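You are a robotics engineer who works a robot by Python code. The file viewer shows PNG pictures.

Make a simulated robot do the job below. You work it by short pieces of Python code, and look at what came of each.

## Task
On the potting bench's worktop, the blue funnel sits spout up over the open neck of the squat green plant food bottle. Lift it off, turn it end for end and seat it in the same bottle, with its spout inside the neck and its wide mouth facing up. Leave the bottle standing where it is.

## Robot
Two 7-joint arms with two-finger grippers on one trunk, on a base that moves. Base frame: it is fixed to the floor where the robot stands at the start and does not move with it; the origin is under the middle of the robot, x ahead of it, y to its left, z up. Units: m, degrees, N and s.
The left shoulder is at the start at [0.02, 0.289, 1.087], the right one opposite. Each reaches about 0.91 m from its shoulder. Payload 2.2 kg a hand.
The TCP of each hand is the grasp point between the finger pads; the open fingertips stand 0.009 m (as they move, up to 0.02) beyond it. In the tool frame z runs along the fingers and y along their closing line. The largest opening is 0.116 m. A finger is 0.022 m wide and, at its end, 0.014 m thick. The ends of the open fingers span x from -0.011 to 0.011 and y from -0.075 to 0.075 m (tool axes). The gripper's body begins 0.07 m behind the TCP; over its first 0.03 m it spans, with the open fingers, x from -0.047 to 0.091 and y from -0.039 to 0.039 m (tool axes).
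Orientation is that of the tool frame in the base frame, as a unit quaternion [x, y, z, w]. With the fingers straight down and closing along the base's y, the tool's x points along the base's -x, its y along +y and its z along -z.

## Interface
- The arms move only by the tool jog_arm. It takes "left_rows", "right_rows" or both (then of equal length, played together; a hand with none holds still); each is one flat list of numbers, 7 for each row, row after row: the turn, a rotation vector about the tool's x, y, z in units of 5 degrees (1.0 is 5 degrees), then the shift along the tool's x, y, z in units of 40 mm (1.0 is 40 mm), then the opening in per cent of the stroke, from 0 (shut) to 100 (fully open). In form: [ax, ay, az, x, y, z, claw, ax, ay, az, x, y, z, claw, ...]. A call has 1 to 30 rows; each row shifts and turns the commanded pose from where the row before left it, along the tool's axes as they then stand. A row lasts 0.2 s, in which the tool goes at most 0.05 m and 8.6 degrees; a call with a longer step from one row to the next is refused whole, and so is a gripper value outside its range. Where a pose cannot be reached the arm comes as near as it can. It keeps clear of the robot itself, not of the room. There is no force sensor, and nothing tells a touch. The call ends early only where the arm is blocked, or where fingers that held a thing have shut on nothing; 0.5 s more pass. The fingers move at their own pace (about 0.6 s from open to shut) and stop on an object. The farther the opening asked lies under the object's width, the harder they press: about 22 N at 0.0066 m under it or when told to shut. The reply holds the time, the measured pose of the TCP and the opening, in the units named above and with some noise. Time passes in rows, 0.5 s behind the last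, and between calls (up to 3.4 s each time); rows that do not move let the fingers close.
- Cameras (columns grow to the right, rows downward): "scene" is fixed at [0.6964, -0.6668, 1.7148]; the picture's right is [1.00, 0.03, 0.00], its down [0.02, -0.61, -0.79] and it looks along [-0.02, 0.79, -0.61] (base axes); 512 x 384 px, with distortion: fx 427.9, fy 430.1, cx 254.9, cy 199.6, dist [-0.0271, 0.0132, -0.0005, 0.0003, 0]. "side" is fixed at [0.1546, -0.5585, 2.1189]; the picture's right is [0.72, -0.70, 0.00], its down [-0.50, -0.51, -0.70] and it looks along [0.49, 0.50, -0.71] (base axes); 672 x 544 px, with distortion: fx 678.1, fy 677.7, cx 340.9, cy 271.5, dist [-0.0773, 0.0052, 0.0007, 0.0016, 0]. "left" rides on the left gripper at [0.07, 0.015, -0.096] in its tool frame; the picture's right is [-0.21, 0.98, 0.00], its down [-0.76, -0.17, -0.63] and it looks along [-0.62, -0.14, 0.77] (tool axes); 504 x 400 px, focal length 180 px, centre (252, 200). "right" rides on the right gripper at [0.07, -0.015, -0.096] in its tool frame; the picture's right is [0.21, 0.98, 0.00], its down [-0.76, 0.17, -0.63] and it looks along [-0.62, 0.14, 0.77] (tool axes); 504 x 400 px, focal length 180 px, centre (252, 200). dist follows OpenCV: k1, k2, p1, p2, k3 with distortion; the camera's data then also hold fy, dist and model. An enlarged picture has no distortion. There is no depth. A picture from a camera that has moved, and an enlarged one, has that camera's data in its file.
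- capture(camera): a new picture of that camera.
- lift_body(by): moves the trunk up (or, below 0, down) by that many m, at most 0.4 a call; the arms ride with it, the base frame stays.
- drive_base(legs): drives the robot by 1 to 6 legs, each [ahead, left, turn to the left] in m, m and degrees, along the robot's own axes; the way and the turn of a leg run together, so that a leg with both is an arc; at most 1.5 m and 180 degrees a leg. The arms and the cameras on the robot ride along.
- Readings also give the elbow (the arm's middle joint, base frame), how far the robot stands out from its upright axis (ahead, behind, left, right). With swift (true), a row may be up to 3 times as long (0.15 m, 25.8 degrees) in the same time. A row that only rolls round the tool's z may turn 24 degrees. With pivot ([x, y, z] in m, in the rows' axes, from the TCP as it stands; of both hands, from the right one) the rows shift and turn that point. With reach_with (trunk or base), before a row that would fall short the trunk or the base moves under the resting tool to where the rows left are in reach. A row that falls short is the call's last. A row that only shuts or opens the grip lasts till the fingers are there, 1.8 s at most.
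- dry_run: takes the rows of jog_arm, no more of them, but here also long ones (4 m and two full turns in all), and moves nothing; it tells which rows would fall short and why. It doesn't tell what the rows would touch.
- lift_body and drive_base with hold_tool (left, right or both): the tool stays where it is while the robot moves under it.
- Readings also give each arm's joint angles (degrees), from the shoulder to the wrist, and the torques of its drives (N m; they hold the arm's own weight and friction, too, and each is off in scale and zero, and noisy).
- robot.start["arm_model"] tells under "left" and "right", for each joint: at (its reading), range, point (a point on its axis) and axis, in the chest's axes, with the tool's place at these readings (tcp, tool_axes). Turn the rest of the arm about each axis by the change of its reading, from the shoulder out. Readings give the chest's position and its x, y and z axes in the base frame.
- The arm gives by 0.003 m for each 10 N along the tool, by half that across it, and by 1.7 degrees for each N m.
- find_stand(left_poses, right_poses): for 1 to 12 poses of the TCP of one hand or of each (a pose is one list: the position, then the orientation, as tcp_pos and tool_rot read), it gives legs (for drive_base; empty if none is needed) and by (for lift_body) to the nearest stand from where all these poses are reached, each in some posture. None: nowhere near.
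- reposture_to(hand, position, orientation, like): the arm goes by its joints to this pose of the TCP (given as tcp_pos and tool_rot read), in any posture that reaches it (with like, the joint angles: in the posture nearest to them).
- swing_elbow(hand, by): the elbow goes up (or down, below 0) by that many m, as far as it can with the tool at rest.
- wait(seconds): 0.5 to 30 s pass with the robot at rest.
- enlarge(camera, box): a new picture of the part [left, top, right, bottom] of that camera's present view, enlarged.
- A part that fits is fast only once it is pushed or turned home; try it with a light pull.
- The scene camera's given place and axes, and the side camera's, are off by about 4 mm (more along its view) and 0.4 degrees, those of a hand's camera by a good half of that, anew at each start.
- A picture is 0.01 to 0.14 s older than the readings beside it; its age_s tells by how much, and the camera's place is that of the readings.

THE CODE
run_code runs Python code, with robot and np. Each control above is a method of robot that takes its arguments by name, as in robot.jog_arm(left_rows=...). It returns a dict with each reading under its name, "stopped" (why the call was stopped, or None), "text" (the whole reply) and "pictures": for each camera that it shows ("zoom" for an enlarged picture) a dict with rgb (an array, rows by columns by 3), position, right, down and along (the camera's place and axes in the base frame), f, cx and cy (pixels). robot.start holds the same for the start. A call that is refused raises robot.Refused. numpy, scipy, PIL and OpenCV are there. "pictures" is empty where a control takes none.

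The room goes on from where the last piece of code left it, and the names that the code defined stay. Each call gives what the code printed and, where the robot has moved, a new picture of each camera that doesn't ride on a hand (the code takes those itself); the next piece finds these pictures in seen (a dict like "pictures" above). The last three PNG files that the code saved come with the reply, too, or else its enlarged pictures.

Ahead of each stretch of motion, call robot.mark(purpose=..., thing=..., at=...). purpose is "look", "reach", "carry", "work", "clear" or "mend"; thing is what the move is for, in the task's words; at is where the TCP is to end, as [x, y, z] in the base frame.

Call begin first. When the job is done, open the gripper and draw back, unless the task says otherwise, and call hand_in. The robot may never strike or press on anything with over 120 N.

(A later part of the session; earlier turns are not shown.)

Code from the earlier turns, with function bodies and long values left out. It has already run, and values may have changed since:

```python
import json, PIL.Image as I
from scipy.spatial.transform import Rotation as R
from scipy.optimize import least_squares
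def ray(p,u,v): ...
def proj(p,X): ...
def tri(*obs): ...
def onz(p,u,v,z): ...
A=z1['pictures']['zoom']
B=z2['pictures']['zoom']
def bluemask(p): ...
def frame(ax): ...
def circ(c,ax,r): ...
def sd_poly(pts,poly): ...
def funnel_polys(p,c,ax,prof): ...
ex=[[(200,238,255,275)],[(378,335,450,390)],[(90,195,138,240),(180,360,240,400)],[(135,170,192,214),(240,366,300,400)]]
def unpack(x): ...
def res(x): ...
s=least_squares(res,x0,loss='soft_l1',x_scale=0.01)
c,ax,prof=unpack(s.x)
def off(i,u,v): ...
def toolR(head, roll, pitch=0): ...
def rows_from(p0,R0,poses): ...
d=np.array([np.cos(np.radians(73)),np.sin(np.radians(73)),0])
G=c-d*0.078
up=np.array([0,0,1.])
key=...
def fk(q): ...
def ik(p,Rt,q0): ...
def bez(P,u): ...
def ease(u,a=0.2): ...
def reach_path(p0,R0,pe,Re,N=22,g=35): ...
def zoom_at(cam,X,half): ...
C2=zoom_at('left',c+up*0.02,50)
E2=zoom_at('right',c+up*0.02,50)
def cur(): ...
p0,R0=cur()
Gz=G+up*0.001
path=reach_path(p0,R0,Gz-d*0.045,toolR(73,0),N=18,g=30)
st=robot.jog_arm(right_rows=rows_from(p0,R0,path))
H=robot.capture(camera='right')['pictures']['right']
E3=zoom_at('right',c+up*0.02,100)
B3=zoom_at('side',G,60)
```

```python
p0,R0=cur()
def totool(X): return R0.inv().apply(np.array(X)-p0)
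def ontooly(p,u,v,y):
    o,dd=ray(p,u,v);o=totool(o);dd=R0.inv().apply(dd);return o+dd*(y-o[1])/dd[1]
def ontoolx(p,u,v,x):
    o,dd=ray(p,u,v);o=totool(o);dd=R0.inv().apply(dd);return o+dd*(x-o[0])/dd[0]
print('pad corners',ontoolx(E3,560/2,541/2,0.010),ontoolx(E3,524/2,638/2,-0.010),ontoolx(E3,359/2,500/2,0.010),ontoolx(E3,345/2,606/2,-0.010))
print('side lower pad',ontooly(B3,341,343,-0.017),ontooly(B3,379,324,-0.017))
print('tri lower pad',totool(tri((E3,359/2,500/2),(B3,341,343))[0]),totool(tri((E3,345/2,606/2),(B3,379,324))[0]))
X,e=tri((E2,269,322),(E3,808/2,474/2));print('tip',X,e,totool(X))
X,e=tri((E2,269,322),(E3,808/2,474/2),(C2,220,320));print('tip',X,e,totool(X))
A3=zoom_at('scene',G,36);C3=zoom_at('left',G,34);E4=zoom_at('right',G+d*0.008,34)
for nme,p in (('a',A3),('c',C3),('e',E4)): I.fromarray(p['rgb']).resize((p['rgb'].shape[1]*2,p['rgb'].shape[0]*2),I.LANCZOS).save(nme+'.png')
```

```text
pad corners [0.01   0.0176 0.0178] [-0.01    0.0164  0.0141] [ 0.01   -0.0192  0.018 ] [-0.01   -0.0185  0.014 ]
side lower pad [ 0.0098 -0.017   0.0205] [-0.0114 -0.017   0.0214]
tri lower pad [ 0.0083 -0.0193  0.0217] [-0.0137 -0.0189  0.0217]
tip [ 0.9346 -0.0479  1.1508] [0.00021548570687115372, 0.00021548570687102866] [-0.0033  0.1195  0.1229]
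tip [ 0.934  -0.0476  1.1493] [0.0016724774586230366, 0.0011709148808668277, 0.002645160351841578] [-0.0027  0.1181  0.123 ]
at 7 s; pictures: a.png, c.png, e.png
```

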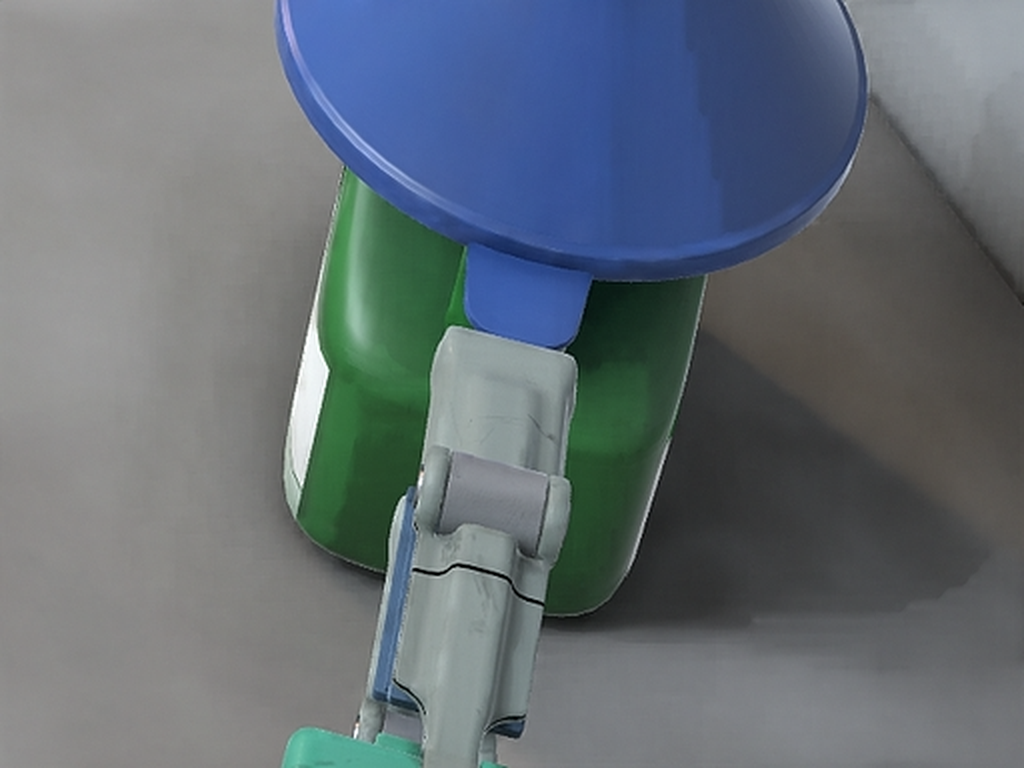

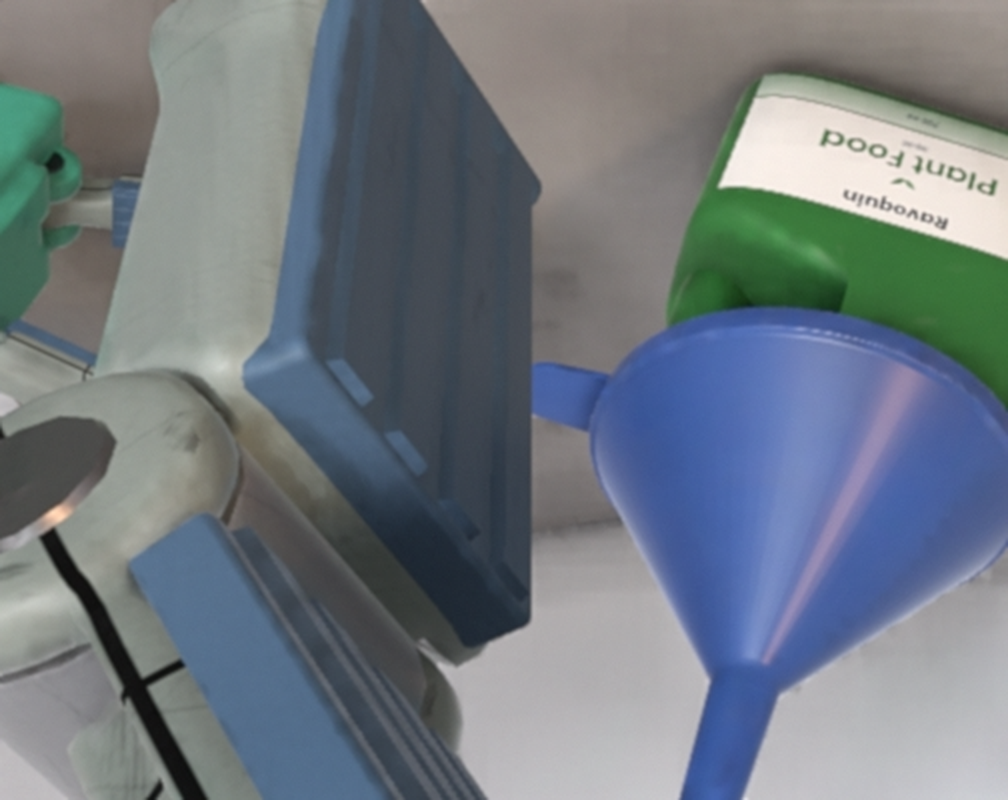

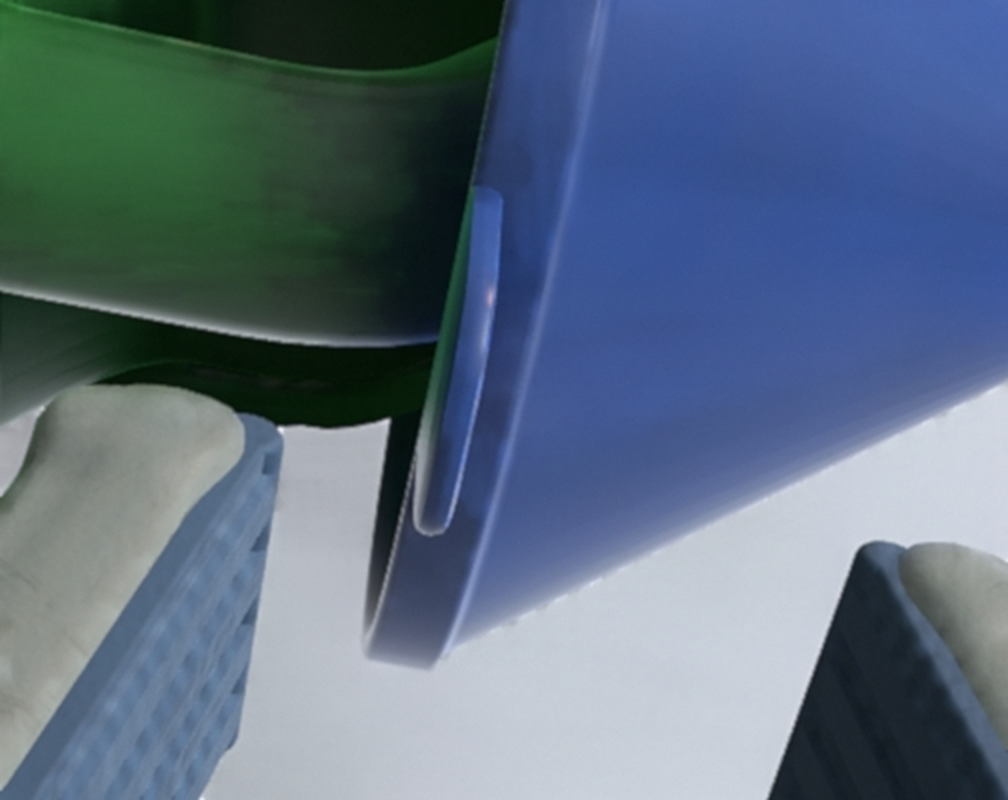

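```python
def ontoolz(p,u,v,z):
    o,dd=ray(p,u,v);o=totool(o);dd=R0.inv().apply(dd);return o+dd*(z-o[2])/dd[2]
print('tab end lower/upper',ontoolz(E4,443/2,420/2,0.046),ontoolz(E4,475/2,425/2,0.046))
print('tab root',ontoolz(E4,487/2,188/2,0.067),'far corner',ontoolz(E4,432/2,535/2,0.049))
ty=-0.0055
for nm,uv in dict(rootL=(284,246),rootR=(329,227),end=(329,267)).items(): print('side',nm,ontooly(B3,*uv,ty))
for nm,uv in dict(rootL=(468,244),rootR=(592,274),end=(517,340)).items(): print('scene',nm,ontooly(A3,uv[0]/2,uv[1]/2,ty))
print('scene finger tip',ontooly(A3,447/2,325/2,0.023),ontooly(A3,576/2,355/2,0.023))
# funnel fit from right hand camera views
def fitfunnel(vs,exs,x0,sig,freeprof=True):
    P_=[]
    for p,e in zip(vs,exs):
        cc=bluemask(p);k=np.ones(len(cc),bool)
        for l,t_,r,b_ in e: k&=~((cc[:,0]>l)&(cc[:,0]<r)&(cc[:,1]>t_)&(cc[:,1]<b_))
        P_.append(cc[k][::3])
    def res(x):
        c,ax,prof=unpack(x);r=[]
        for i,(p,P) in enumerate(zip(vs,P_)):
            o=x[11+2*i:13+2*i];sc=p['f']/np.linalg.norm(c-p['position'])
            dd=np.min([sd_poly(P-o*sc,q) for q in funnel_polys(p,c,ax,prof)],0)+0.5
            r.append(dd/sc/0.001*0.5);r.append(o/sig[i])
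        if not freeprof: r.append((x[5:11]-x0[5:11])/1e-5)
        return np.concatenate(r)
    s_=least_squares(res,np.r_[x0[:11],np.zeros(2*len(vs))],loss='soft_l1',x_scale=0.01)
    return s_.x,np.median(np.abs(s_.fun))
x,e=fitfunnel([A,B,E2,E3],[ex[0],ex[1],[(180,125,225,158)],[(100,205,222,400)]],s.x,[0.007,0.007,0.003,0.0007])
print(x,e,totool(x[:3]))
```

```text
tab end lower/upper [-0.0014 -0.0079  0.046 ] [-0.0013 -0.0055  0.046 ]
tab root [ 0.0085 -0.0071  0.067 ] far corner [-0.0127 -0.0067  0.049 ]
side rootL [ 0.0081 -0.0055  0.071 ]
side rootR [-0.0163 -0.0055  0.0708]
side end [-0.0033 -0.0055  0.0517]
scene rootL [ 0.0097 -0.0055  0.0794]
scene rootR [-0.0139 -0.0055  0.0796]
scene end [-0.0019 -0.0055  0.0589]
scene finger tip [0.0126 0.023  0.0336] [-0.0105  0.023   0.0342]
[ 0.9344 -0.0473  1.0254  0.0104 -0.0041  0.057   0.0051  0.0716  0.0084
  0.1243  0.0056  0.0002 -0.0106 -0.0022 -0.0036  0.0011  0.0004  0.0003
 -0.0001] 0.21284950458393373 [-0.0033 -0.0058  0.1233]
at 7 s; pictures: none, as the robot has not moved
```

```python
fx=x.copy();c=x[:3].copy()
Gp=p0+R0.apply([-0.003,-0.0058,0.044]);print(Gp)
via=p0+R0.apply([-0.003,-0.0058,0.015])
path=[(bez([p0,via,Gp],ease(i/5,0.3)),R0,30-i*1.6) for i in range(1,6)]+[(Gp,R0,22),(Gp,R0,0)]
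robot.mark(purpose="reach",thing="blue funnel",at=[float(v) for v in Gp])
st=robot.jog_arm(right_rows=rows_from(p0,R0,path));print(st['text'])
E5=zoom_at('right',c+up*0.02,110);I.fromarray(E5['rgb']).resize((1008,800),I.LANCZOS).save('e3.png')
B5=zoom_at('side',c+up*0.02,60);I.fromarray(B5['rgb']).save('b3.png')
```

```text
[ 0.9111 -0.1231  1.0253]
time: 9.2
left_tcp_pos: [0.5563, 0.0936, 1.3083]
left_tool_rot: [-0.151, 0.988, 0.001, -0.001]
left_width: 0.1143
left_joint angles: [157.5, -0.1, 22.2, 55.6, -8.5, -103.1, 18.7]
left_joint torques: [23.62, 2.31, 0.96, -5.55, 0.12, 0.32, -0.03]
left_elbow: [0.229, 0.0961, 1.412]
right_tcp_pos: [0.9123, -0.1236, 1.0238]
right_tool_rot: [0.106, 0.699, 0.7, 0.103]
right_width: 0.0014
right_joint angles: [88.5, 31.3, 82.2, 62.3, 20.6, -25.9, -19.5]
right_joint torques: [24.79, 1.12, 9.63, -0.85, 0.47, -0.54, 0.06]
right_elbow: [0.6045, -0.5489, 1.0742]
right joints allow a turn about the tool's z of: [210.0, -200.0]
trunk travel left (down, up): [-0.23, 0.26]
robot x, y, heading: [0.1331, -0.2238, 17.3]
stands out: [0.793, 0.309, 0.35, 0.526]
chest position: [0.1398, -0.2241, 1.0852]
chest axes: [[0.9536, 0.301, -0.0048], [-0.301, 0.9536, 0.001], [0.0049, 0.0004, 1.0]]
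at 9 s; pictures: scene, side, e3.png, b3.png
```

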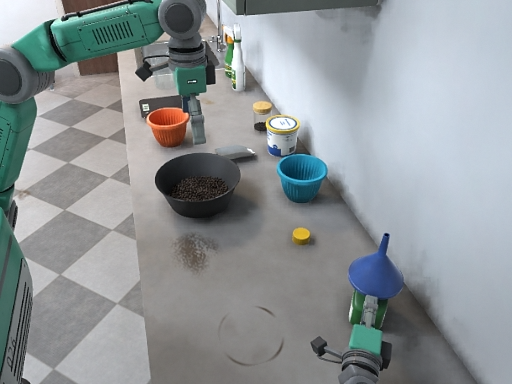

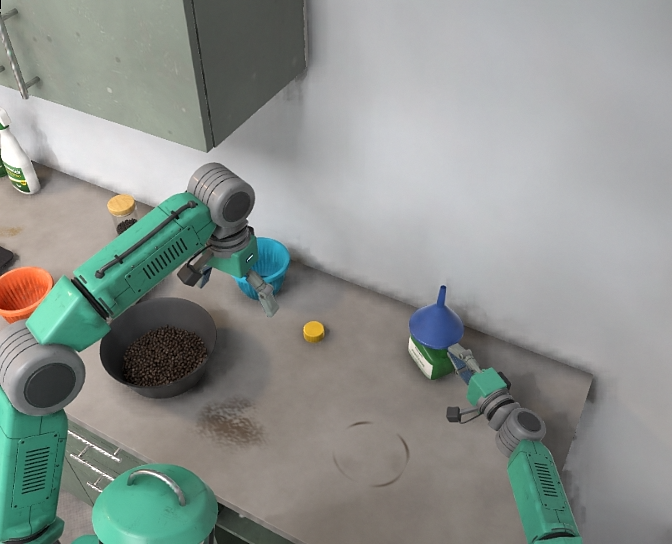

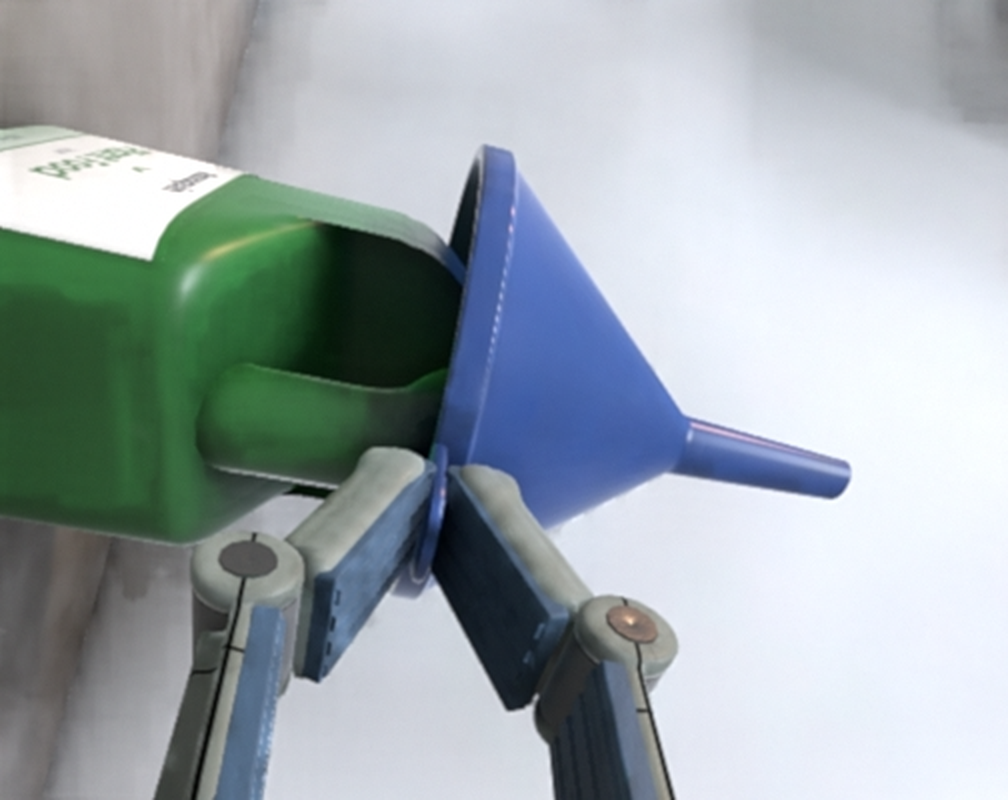

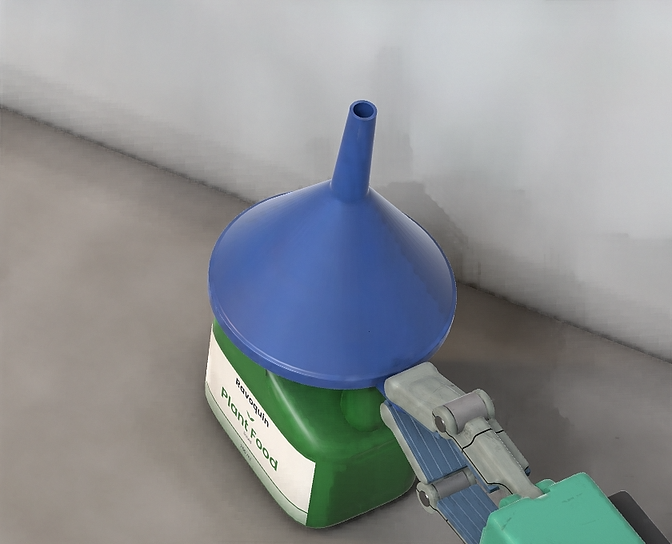

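```python
p0,R0=cur();Pg=p0.copy()
robot.mark(purpose="carry",thing="blue funnel",at=[float(v) for v in p0+up*0.11])
path=[(p0+up*0.03*ease(i/4,0.3),R0,0) for i in range(1,5)]
st=robot.jog_arm(right_rows=rows_from(p0,R0,path));print(st['stopped'],st['right_tcp_pos'],st['right_tool_rot'],st['right_width'])
E6=zoom_at('right',c+up*0.05,110);I.fromarray(E6['rgb']).resize((1008,800),I.LANCZOS).save('e3.png')
B6=zoom_at('side',c+up*0.02,60);I.fromarray(B6['rgb']).save('b3.png')
C6=zoom_at('left',c+up*0.04,50);I.fromarray(C6['rgb']).save('c3.png')
```

```text
None [0.911, -0.123, 1.0562] [0.106, 0.699, 0.7, 0.103] 0.0014
at 10 s; pictures: scene, side, e3.png, b3.png, c3.png
```

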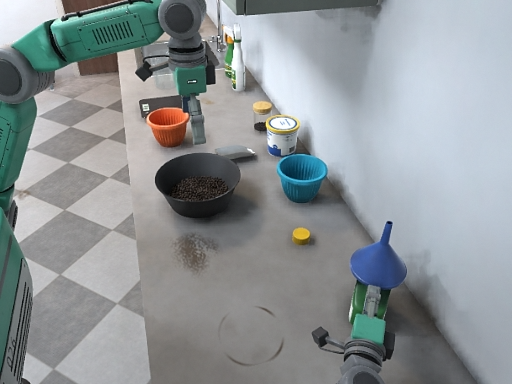

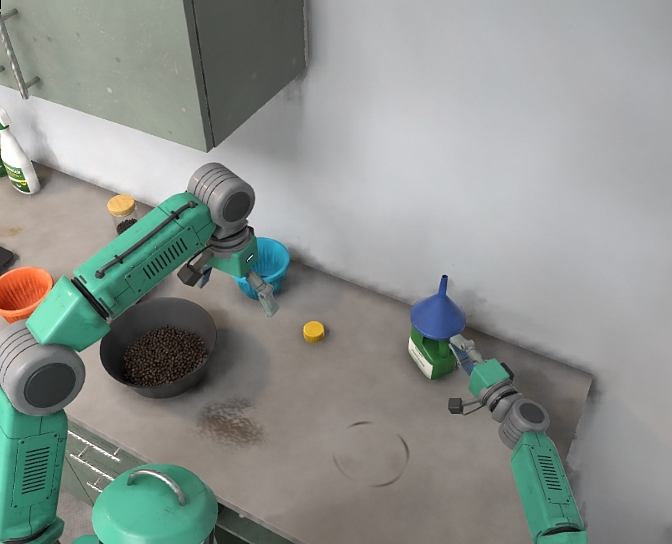

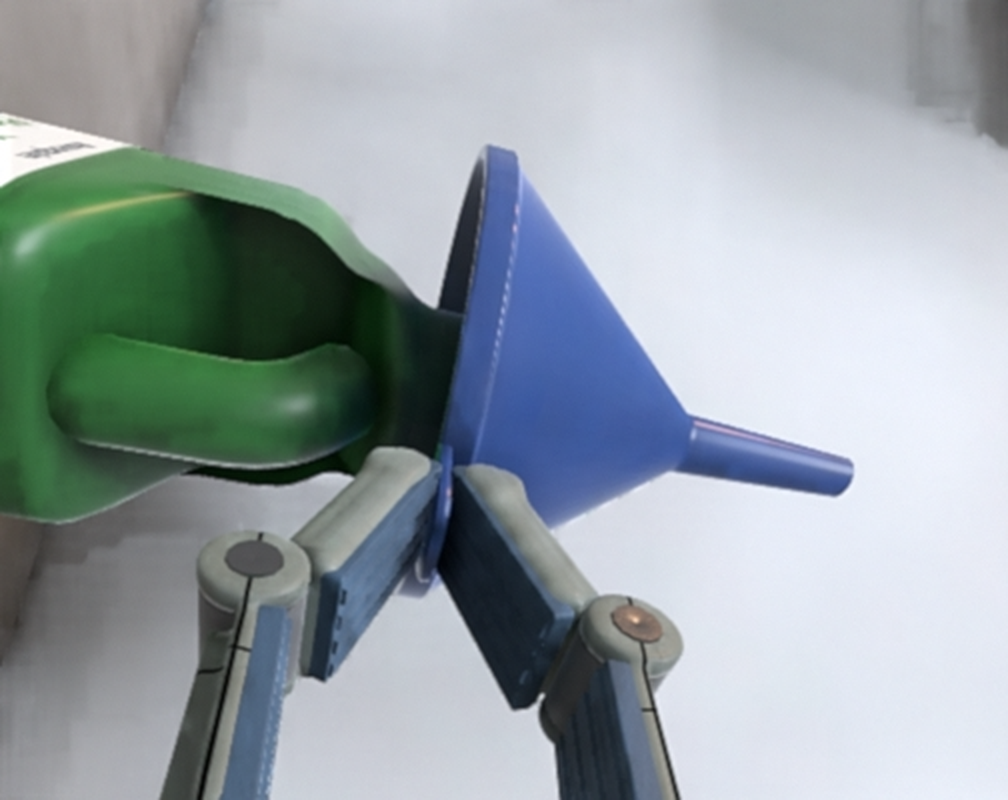

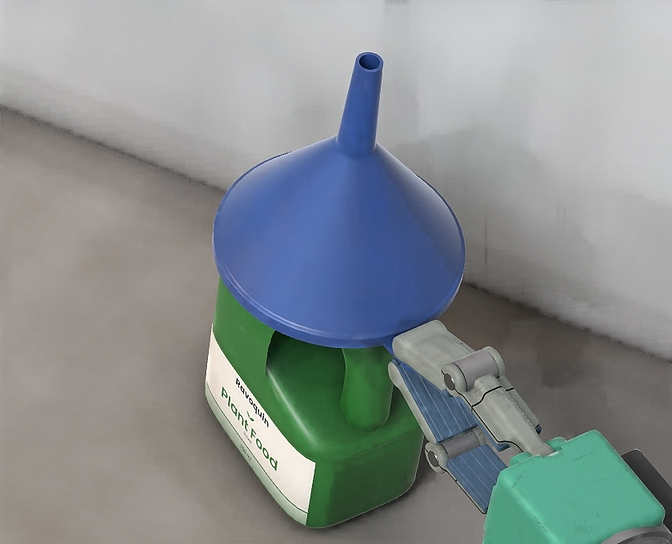

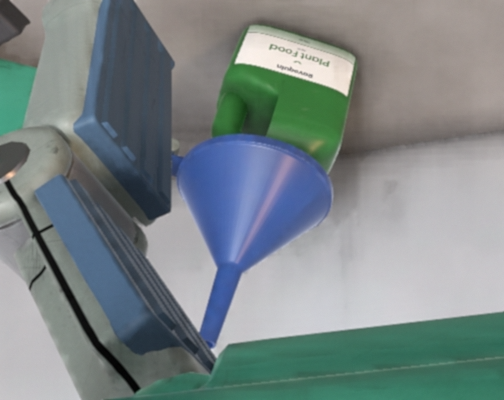

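```python
p0,R0=cur()
N=28;Pe=np.array([p0[0],p0[1],1.235]);path=[]
for i in range(1,N+1):
    u=i/N
    zz=np.interp(i,[0,1,2,3,4,6,10,16,22,28],[0,0.008,0.024,0.043,0.06,0.088,0.128,0.163,0.176,0.179])/0.179
    r=180*ease(max(0,(i-3)/25),0.12)
    P=p0+(Pe-p0)*zz
    path.append((P,R0*R.from_euler('z',-r,degrees=True),0))
    print(i,round(r),round(P[2]-max(0.057*np.sin(np.radians(r)),-0.125*np.cos(np.radians(r))),3),end=' | ')
rows=rows_from(p0,R0,path)
dr=robot.dry_run(right_rows=rows);print(dr['text'])
if 'every row is in reach' in dr['text']:
    robot.mark(purpose="carry",thing="blue funnel",at=[float(v) for v in Pe])
    st=robot.jog_arm(right_rows=rows);print(st['text'])
    E7=zoom_at('right',c+up*0.12,110);I.fromarray(E7['rgb']).resize((1008,800),I.LANCZOS).save('e3.png')
    B7=zoom_at('side',c+up*0.1,75);I.fromarray(B7['rgb']).save('b3.png')
    C7=zoom_at('left',c+up*0.06,34);I.fromarray(C7['rgb']).resize((1008,800),I.LANCZOS).save('c3.png')
```

```text
1 0 1.064 | 2 0 1.08 | 3 0 1.099 | 4 1 1.115 | 5 5 1.125 | 6 12 1.132 | 7 20 1.134 | 8 29 1.137 | 9 37 1.14 | 10 45 1.144 | 11 53 1.144 | 12 61 1.146 | 13 70 1.148 | 14 78 1.152 | 15 86 1.156 | 16 94 1.162 | 17 102 1.165 | 18 110 1.17 | 19 119 1.166 | 20 127 1.153 | 21 135 1.141 | 22 143 1.132 | 23 151 1.123 | 24 160 1.116 | 25 168 1.111 | 26 175 1.11 | 27 179 1.11 | 28 180 1.11 | every row is in reach
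time: 16.5
left_tcp_pos: [0.5562, 0.0935, 1.3083]
left_tool_rot: [-0.151, 0.988, 0.001, -0.001]
left_width: 0.1143
left_joint angles: [157.4, -0.2, 22.2, 55.2, -8.5, -103.4, 18.7]
left_joint torques: [23.64, 2.69, 0.43, -5.41, 0.03, 0.36, 0.01]
left_elbow: [0.2304, 0.0979, 1.4094]
right_tcp_pos: [0.9109, -0.124, 1.2331]
right_tool_rot: [-0.698, 0.104, -0.103, 0.701]
right_width: 0.0014
right_joint angles: [96.5, 28.1, 105.6, 56.8, -37.3, -32.3, -143.7]
right_joint torques: [25.18, 0.13, 9.4, 0.57, 0.48, 0.81, 0.06]
right_elbow: [0.6013, -0.5299, 1.1309]
right joints allow a turn about the tool's z of: [360.0, -30.0]
trunk travel left (down, up): [-0.23, 0.26]
robot x, y, heading: [0.1331, -0.2238, 17.3]
stands out: [0.792, 0.309, 0.35, 0.511]
chest position: [0.1413, -0.2231, 1.0846]
chest axes: [[0.9536, 0.3009, -0.0048], [-0.3009, 0.9536, 0.001], [0.0048, 0.0005, 1.0]]
at 16 s; pictures: scene, side, e3.png, b3.png, c3.png
```

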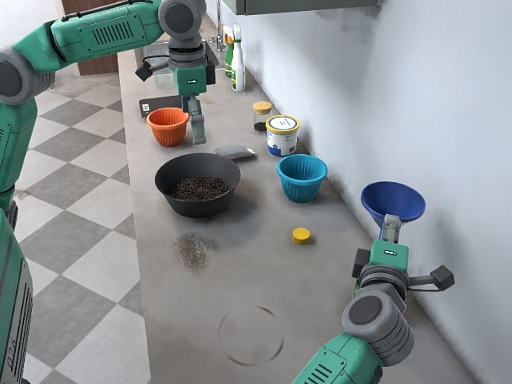

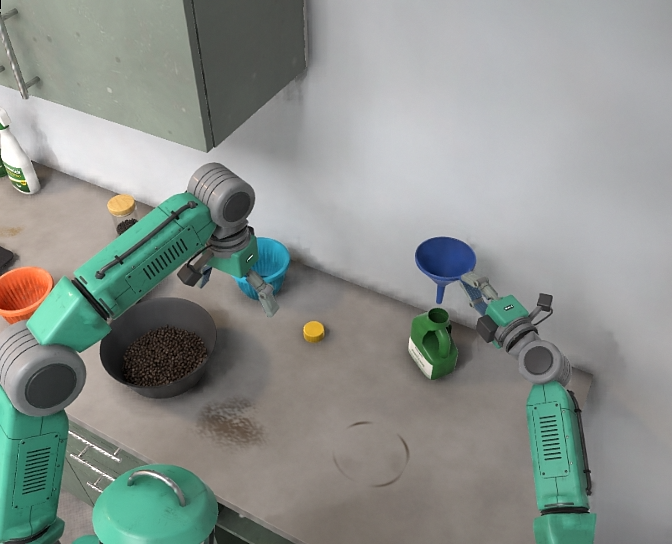

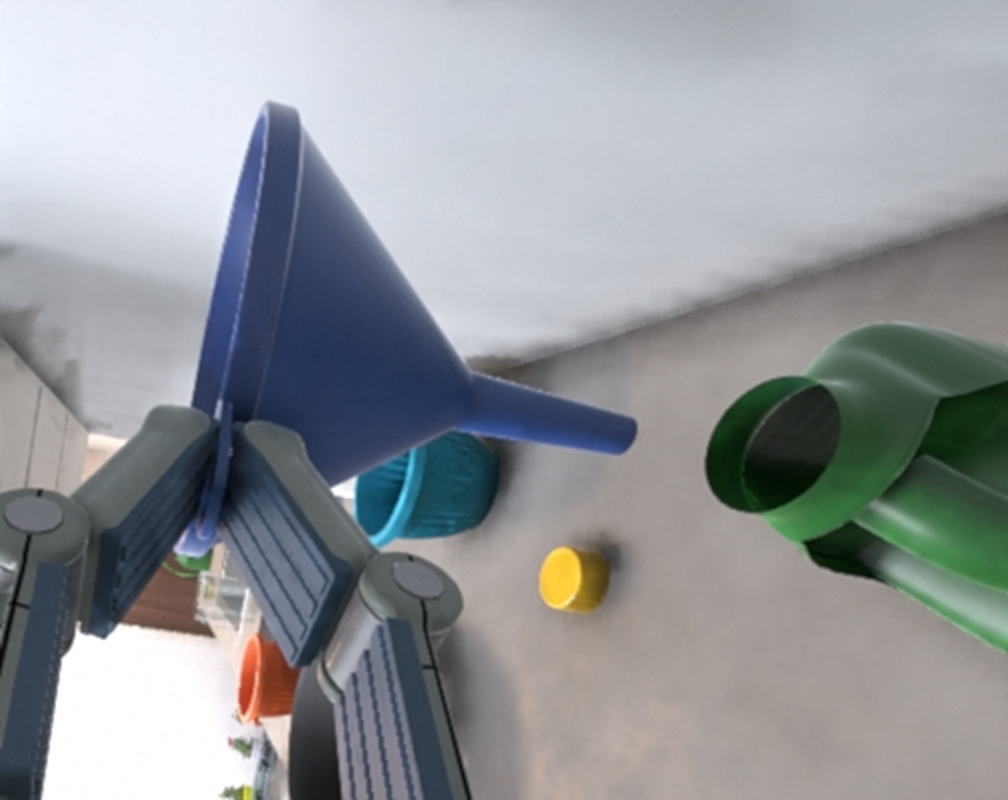

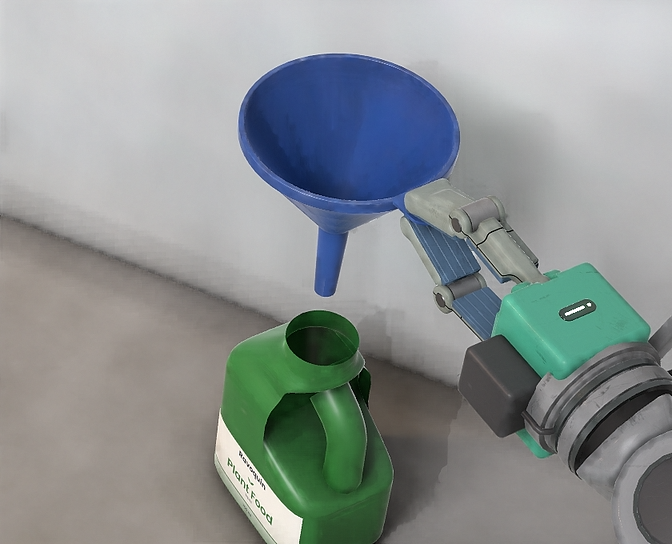

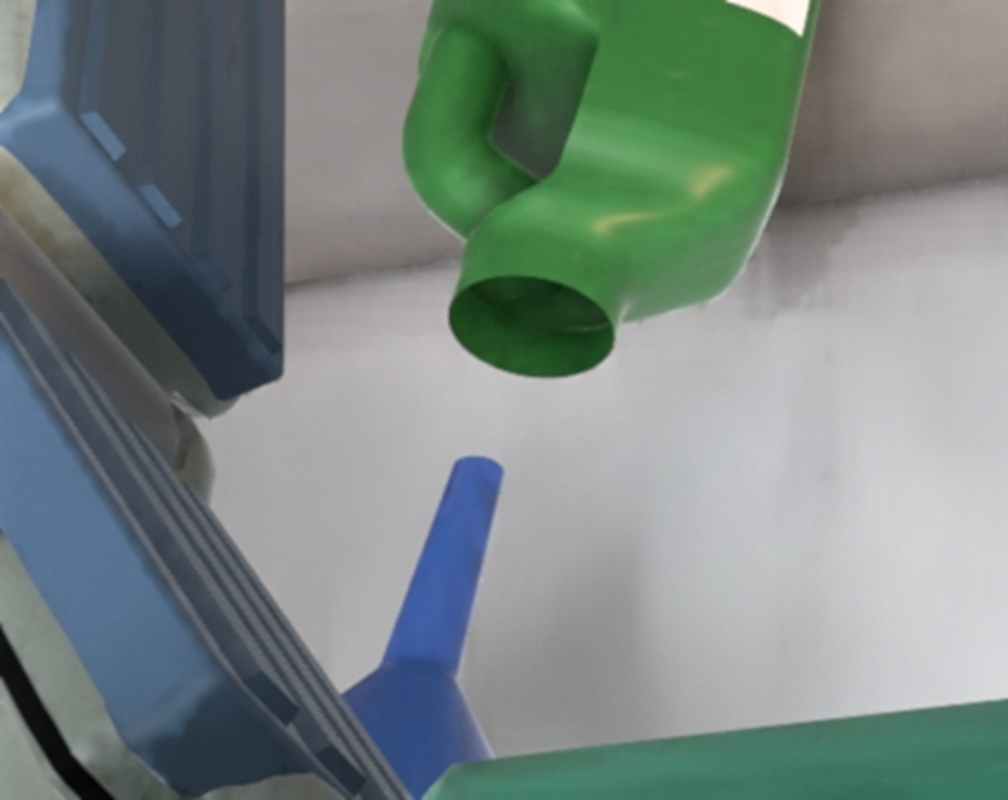

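```python
p0,R0=cur()
nk={'E':(E7,np.array([(706,463),(716,425),(745,393),(795,376),(828,388),(840,422),(830,462),(800,497),(755,513),(722,502)])/2),
    'B':(B7,np.array([(286,336),(296,317),(320,310),(347,318),(359,338),(349,358),(324,366),(297,357)],float)),
    'C':(C7,np.array([(449,315),(470,286),(520,276),(580,294),(614,335),(595,366),(545,378),(480,358)])/2)}
tip={'E':(628/2,436/2),'B':(325,289),'C':(478/2,470/2)}
def res(x):
    r=[]
    for i,(k,(p,P)) in enumerate(nk.items()):
        o=x[7+2*i:9+2*i];sc=p['f']/np.linalg.norm(x[:3]-p['position'])
        r.append(sd_poly(P-o*sc,proj(p,circ(x[:3],up,x[3])))/sc/0.0004)
        r.append((proj(p,x[4:7])[0]+o*sc-tip[k])/sc/0.0005)
        r.append(o/[0.001,0.007,0.003][i])
    return np.concatenate(r)
sn=least_squares(res,np.r_[0.934,-0.047,1.08,0.019,0.934,-0.047,1.11,np.zeros(6)],x_scale=0.01)
print(sn.x,np.abs(sn.fun).max());NK=sn.x[:3];TIP=sn.x[4:7];print('tip tool',totool(TIP),'neck-tip',NK-TIP)
# rim centre
rimB=np.array([(238,128),(255,84),(290,61),(335,53),(390,61),(440,93),(460,138),(452,168),(350,213),(300,203),(258,174)],float)
E8=zoom_at('right',c+up*0.17,90)
def res2(x):
    r=[]
    p=B7;sc=p['f']/np.linalg.norm(x[:3]-p['position']);ax=(TIP-x[:3]);ax/=np.linalg.norm(ax)
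    r.append(sd_poly(rimB-sn.x[9:11]*sc,funnel_polys(p,x[:3],ax,[(0,0.057),(0.005,0.057)])[0])/sc/0.0005)
    p=E7;sc=p['f']/np.linalg.norm(x[:3]-p['position'])
    rimE=np.array([(283,103),(262,108),(240,170),(218,265),(196,385),(190,555)])/2
    r.append(sd_poly(rimE-sn.x[7:9]*sc,funnel_polys(p,x[:3],ax,[(0,0.057),(0.005,0.057)])[0])/sc/0.0005)
    return np.concatenate(r)
s2=least_squares(res2,[0.934,-0.047,1.234],x_scale=0.01);RC=s2.x;print(RC,totool(RC),s2.fun.round(1),RC-TIP,np.linalg.norm(RC-TIP))
```

```text
[ 0.9378 -0.0489  1.0603  0.0209  0.9323 -0.0497  1.106   0.0001  0.
 -0.0037 -0.0055 -0.     -0.0017] 1.3963201513770276
tip tool [-0.0008  0.1274  0.0768] neck-tip [ 0.0055  0.0008 -0.0457]
[ 0.9318 -0.0494  1.2319] [-0.0016  0.0015  0.0774] [ 0.7 -0.6 -0.2 -0.4  0.2 -0.8 -0.3 -1.2  0.2  1.8  0.9  3.   1.1  1.2
  0.6 -0.2 -0.6] [-0.0005  0.0003  0.126 ] 0.125965309000363
at 16 s; pictures: 060_zoom.png
```

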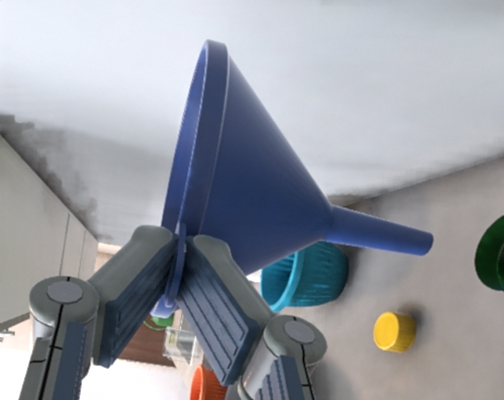

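```python
dxy=np.r_[(NK-(TIP+RC)/2)[:2],0]
Ps=p0+dxy+up*(1.1165-RC[2]);print(Ps)
N=12
us=[0.02,0.08,0.18,0.31,0.45,0.59,0.72,0.83,0.91,0.96,0.988,1.0]
path=[(p0+dxy*min(1,u/0.3)+up*(Ps[2]-p0[2])*u,R0,0) for u in us]
rows=rows_from(p0,R0,path)
dr=robot.dry_run(right_rows=rows);print(dr['text'])
ref=robot.enlarge(camera='right',box=[200,70,430,252])['pictures']['zoom']
if 'every row is in reach' in dr['text']:
    robot.mark(purpose="carry",thing="blue funnel",at=[float(v) for v in Ps])
    st=robot.jog_arm(right_rows=rows);print(st['text'])
    E9=robot.enlarge(camera='right',box=[200,70,430,252])['pictures']['zoom']
    I.fromarray(np.hstack([ref['rgb'],E9['rgb']])).resize((1512,600),I.LANCZOS).save('e3.png')
    B9=zoom_at('side',c+up*0.04,65);I.fromarray(B9['rgb']).save('b3.png')
    E10=zoom_at('right',NK,34);I.fromarray(E10['rgb']).resize((1008,800),I.LANCZOS).save('c3.png')
```

```text
[ 0.9166 -0.1233  1.1177]
every row is in reach
time: 19.2
left_tcp_pos: [0.5557, 0.0932, 1.3085]
left_tool_rot: [-0.151, 0.988, 0.001, -0.001]
left_width: 0.1143
left_joint angles: [157.4, -0.2, 22.2, 55.1, -8.5, -103.4, 18.7]
left_joint torques: [24.04, 2.73, 0.42, -5.37, 0.05, 0.29, -0.05]
left_elbow: [0.2304, 0.0979, 1.4094]
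right_tcp_pos: [0.9151, -0.1243, 1.1202]
right_tool_rot: [-0.692, 0.104, -0.105, 0.706]
right_width: 0.0069
right_joint angles: [83.2, 29.7, 110.7, 61.4, -34.5, -28.4, -156.2]
right_joint torques: [21.98, 0.4, 7.41, 1.77, 0.06, -0.07, 0.03]
right_elbow: [0.6, -0.5422, 1.0586]
right joints allow a turn about the tool's z of: [360.0, -20.0]
trunk travel left (down, up): [-0.23, 0.26]
robot x, y, heading: [0.1331, -0.2238, 17.3]
stands out: [0.796, 0.309, 0.35, 0.525]
chest position: [0.14, -0.224, 1.0841]
chest axes: [[0.9536, 0.3009, -0.0038], [-0.3009, 0.9537, 0.0015], [0.0041, -0.0003, 1.0]]
at 19 s; pictures: scene, side, e3.png, b3.png, c3.png
```

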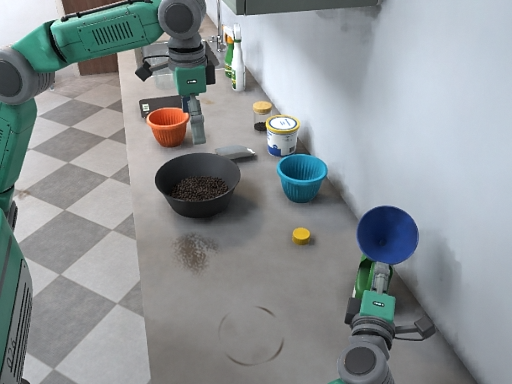

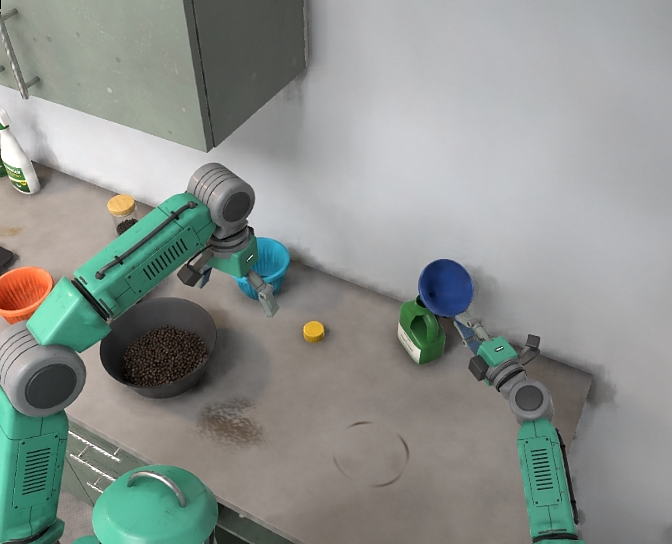

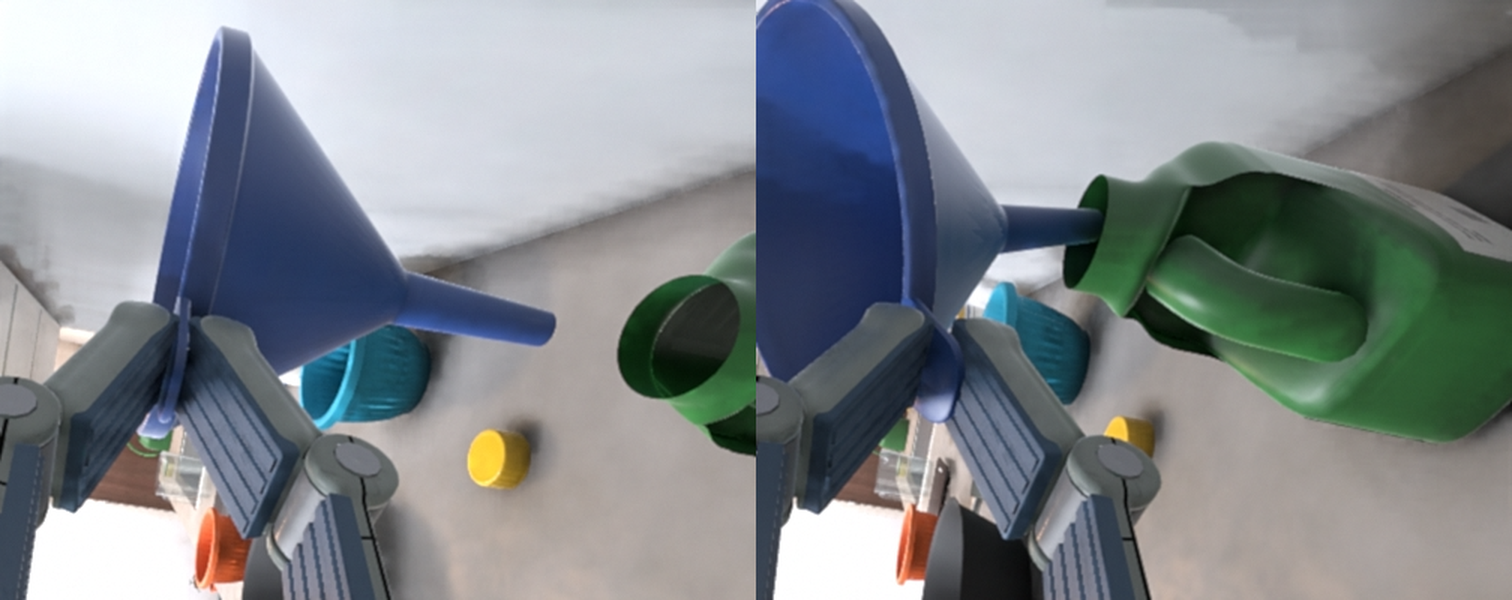

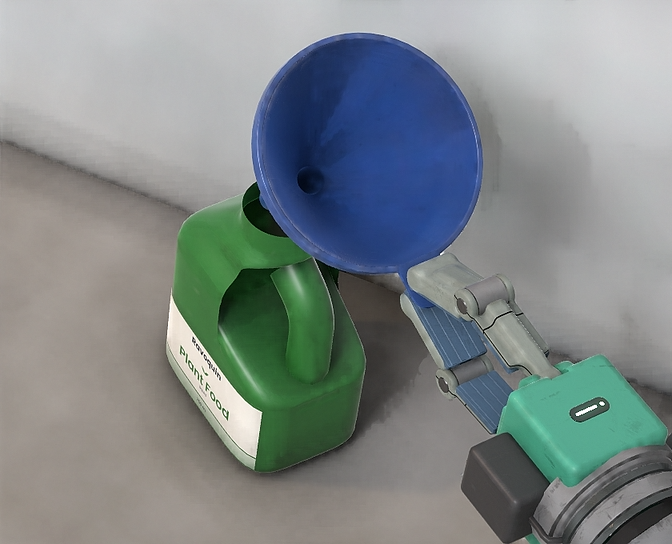

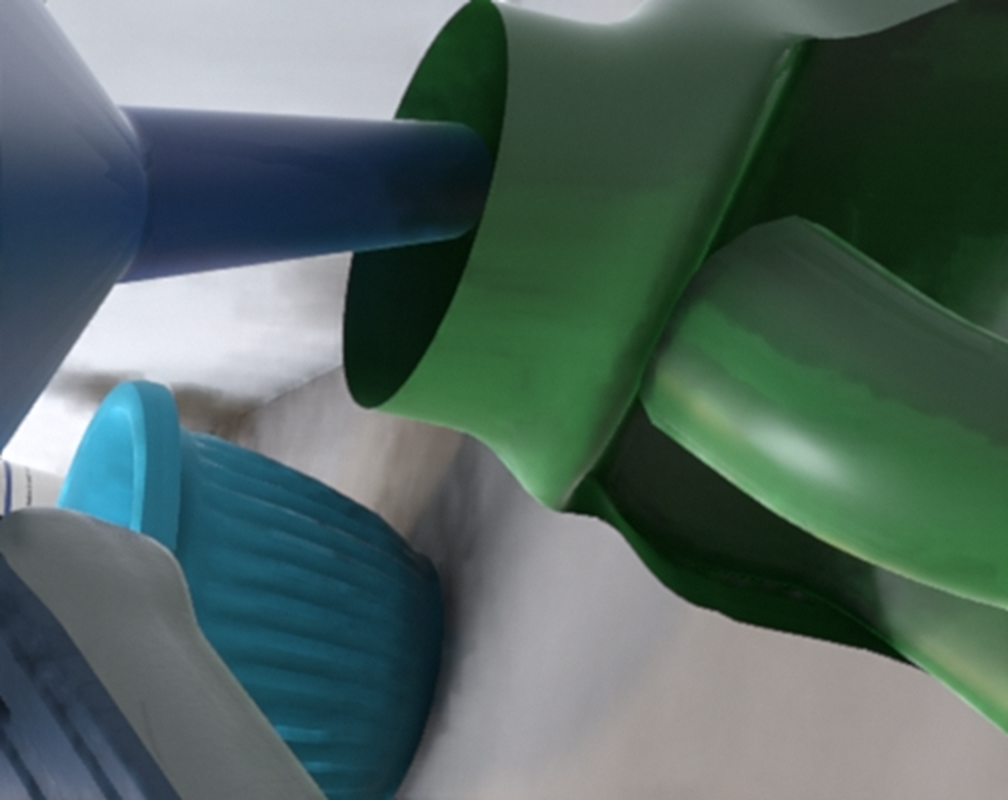

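```python
p0,R0=cur()
Nn=NK+d*0.045
C11=zoom_at('left',Nn,34);I.fromarray(C11['rgb']).resize((1008,800),I.LANCZOS).save('c3.png')
C12=zoom_at('left',Nn-up*0.02,55);I.fromarray(C12['rgb']).resize((1008,800),I.LANCZOS).save('c4.png')
B11=zoom_at('side',Nn-up*0.03,45);I.fromarray(B11['rgb']).resize((1344,1088),I.LANCZOS).save('b3.png')
```

```text
at 19 s; pictures: c3.png, c4.png, b3.png
```

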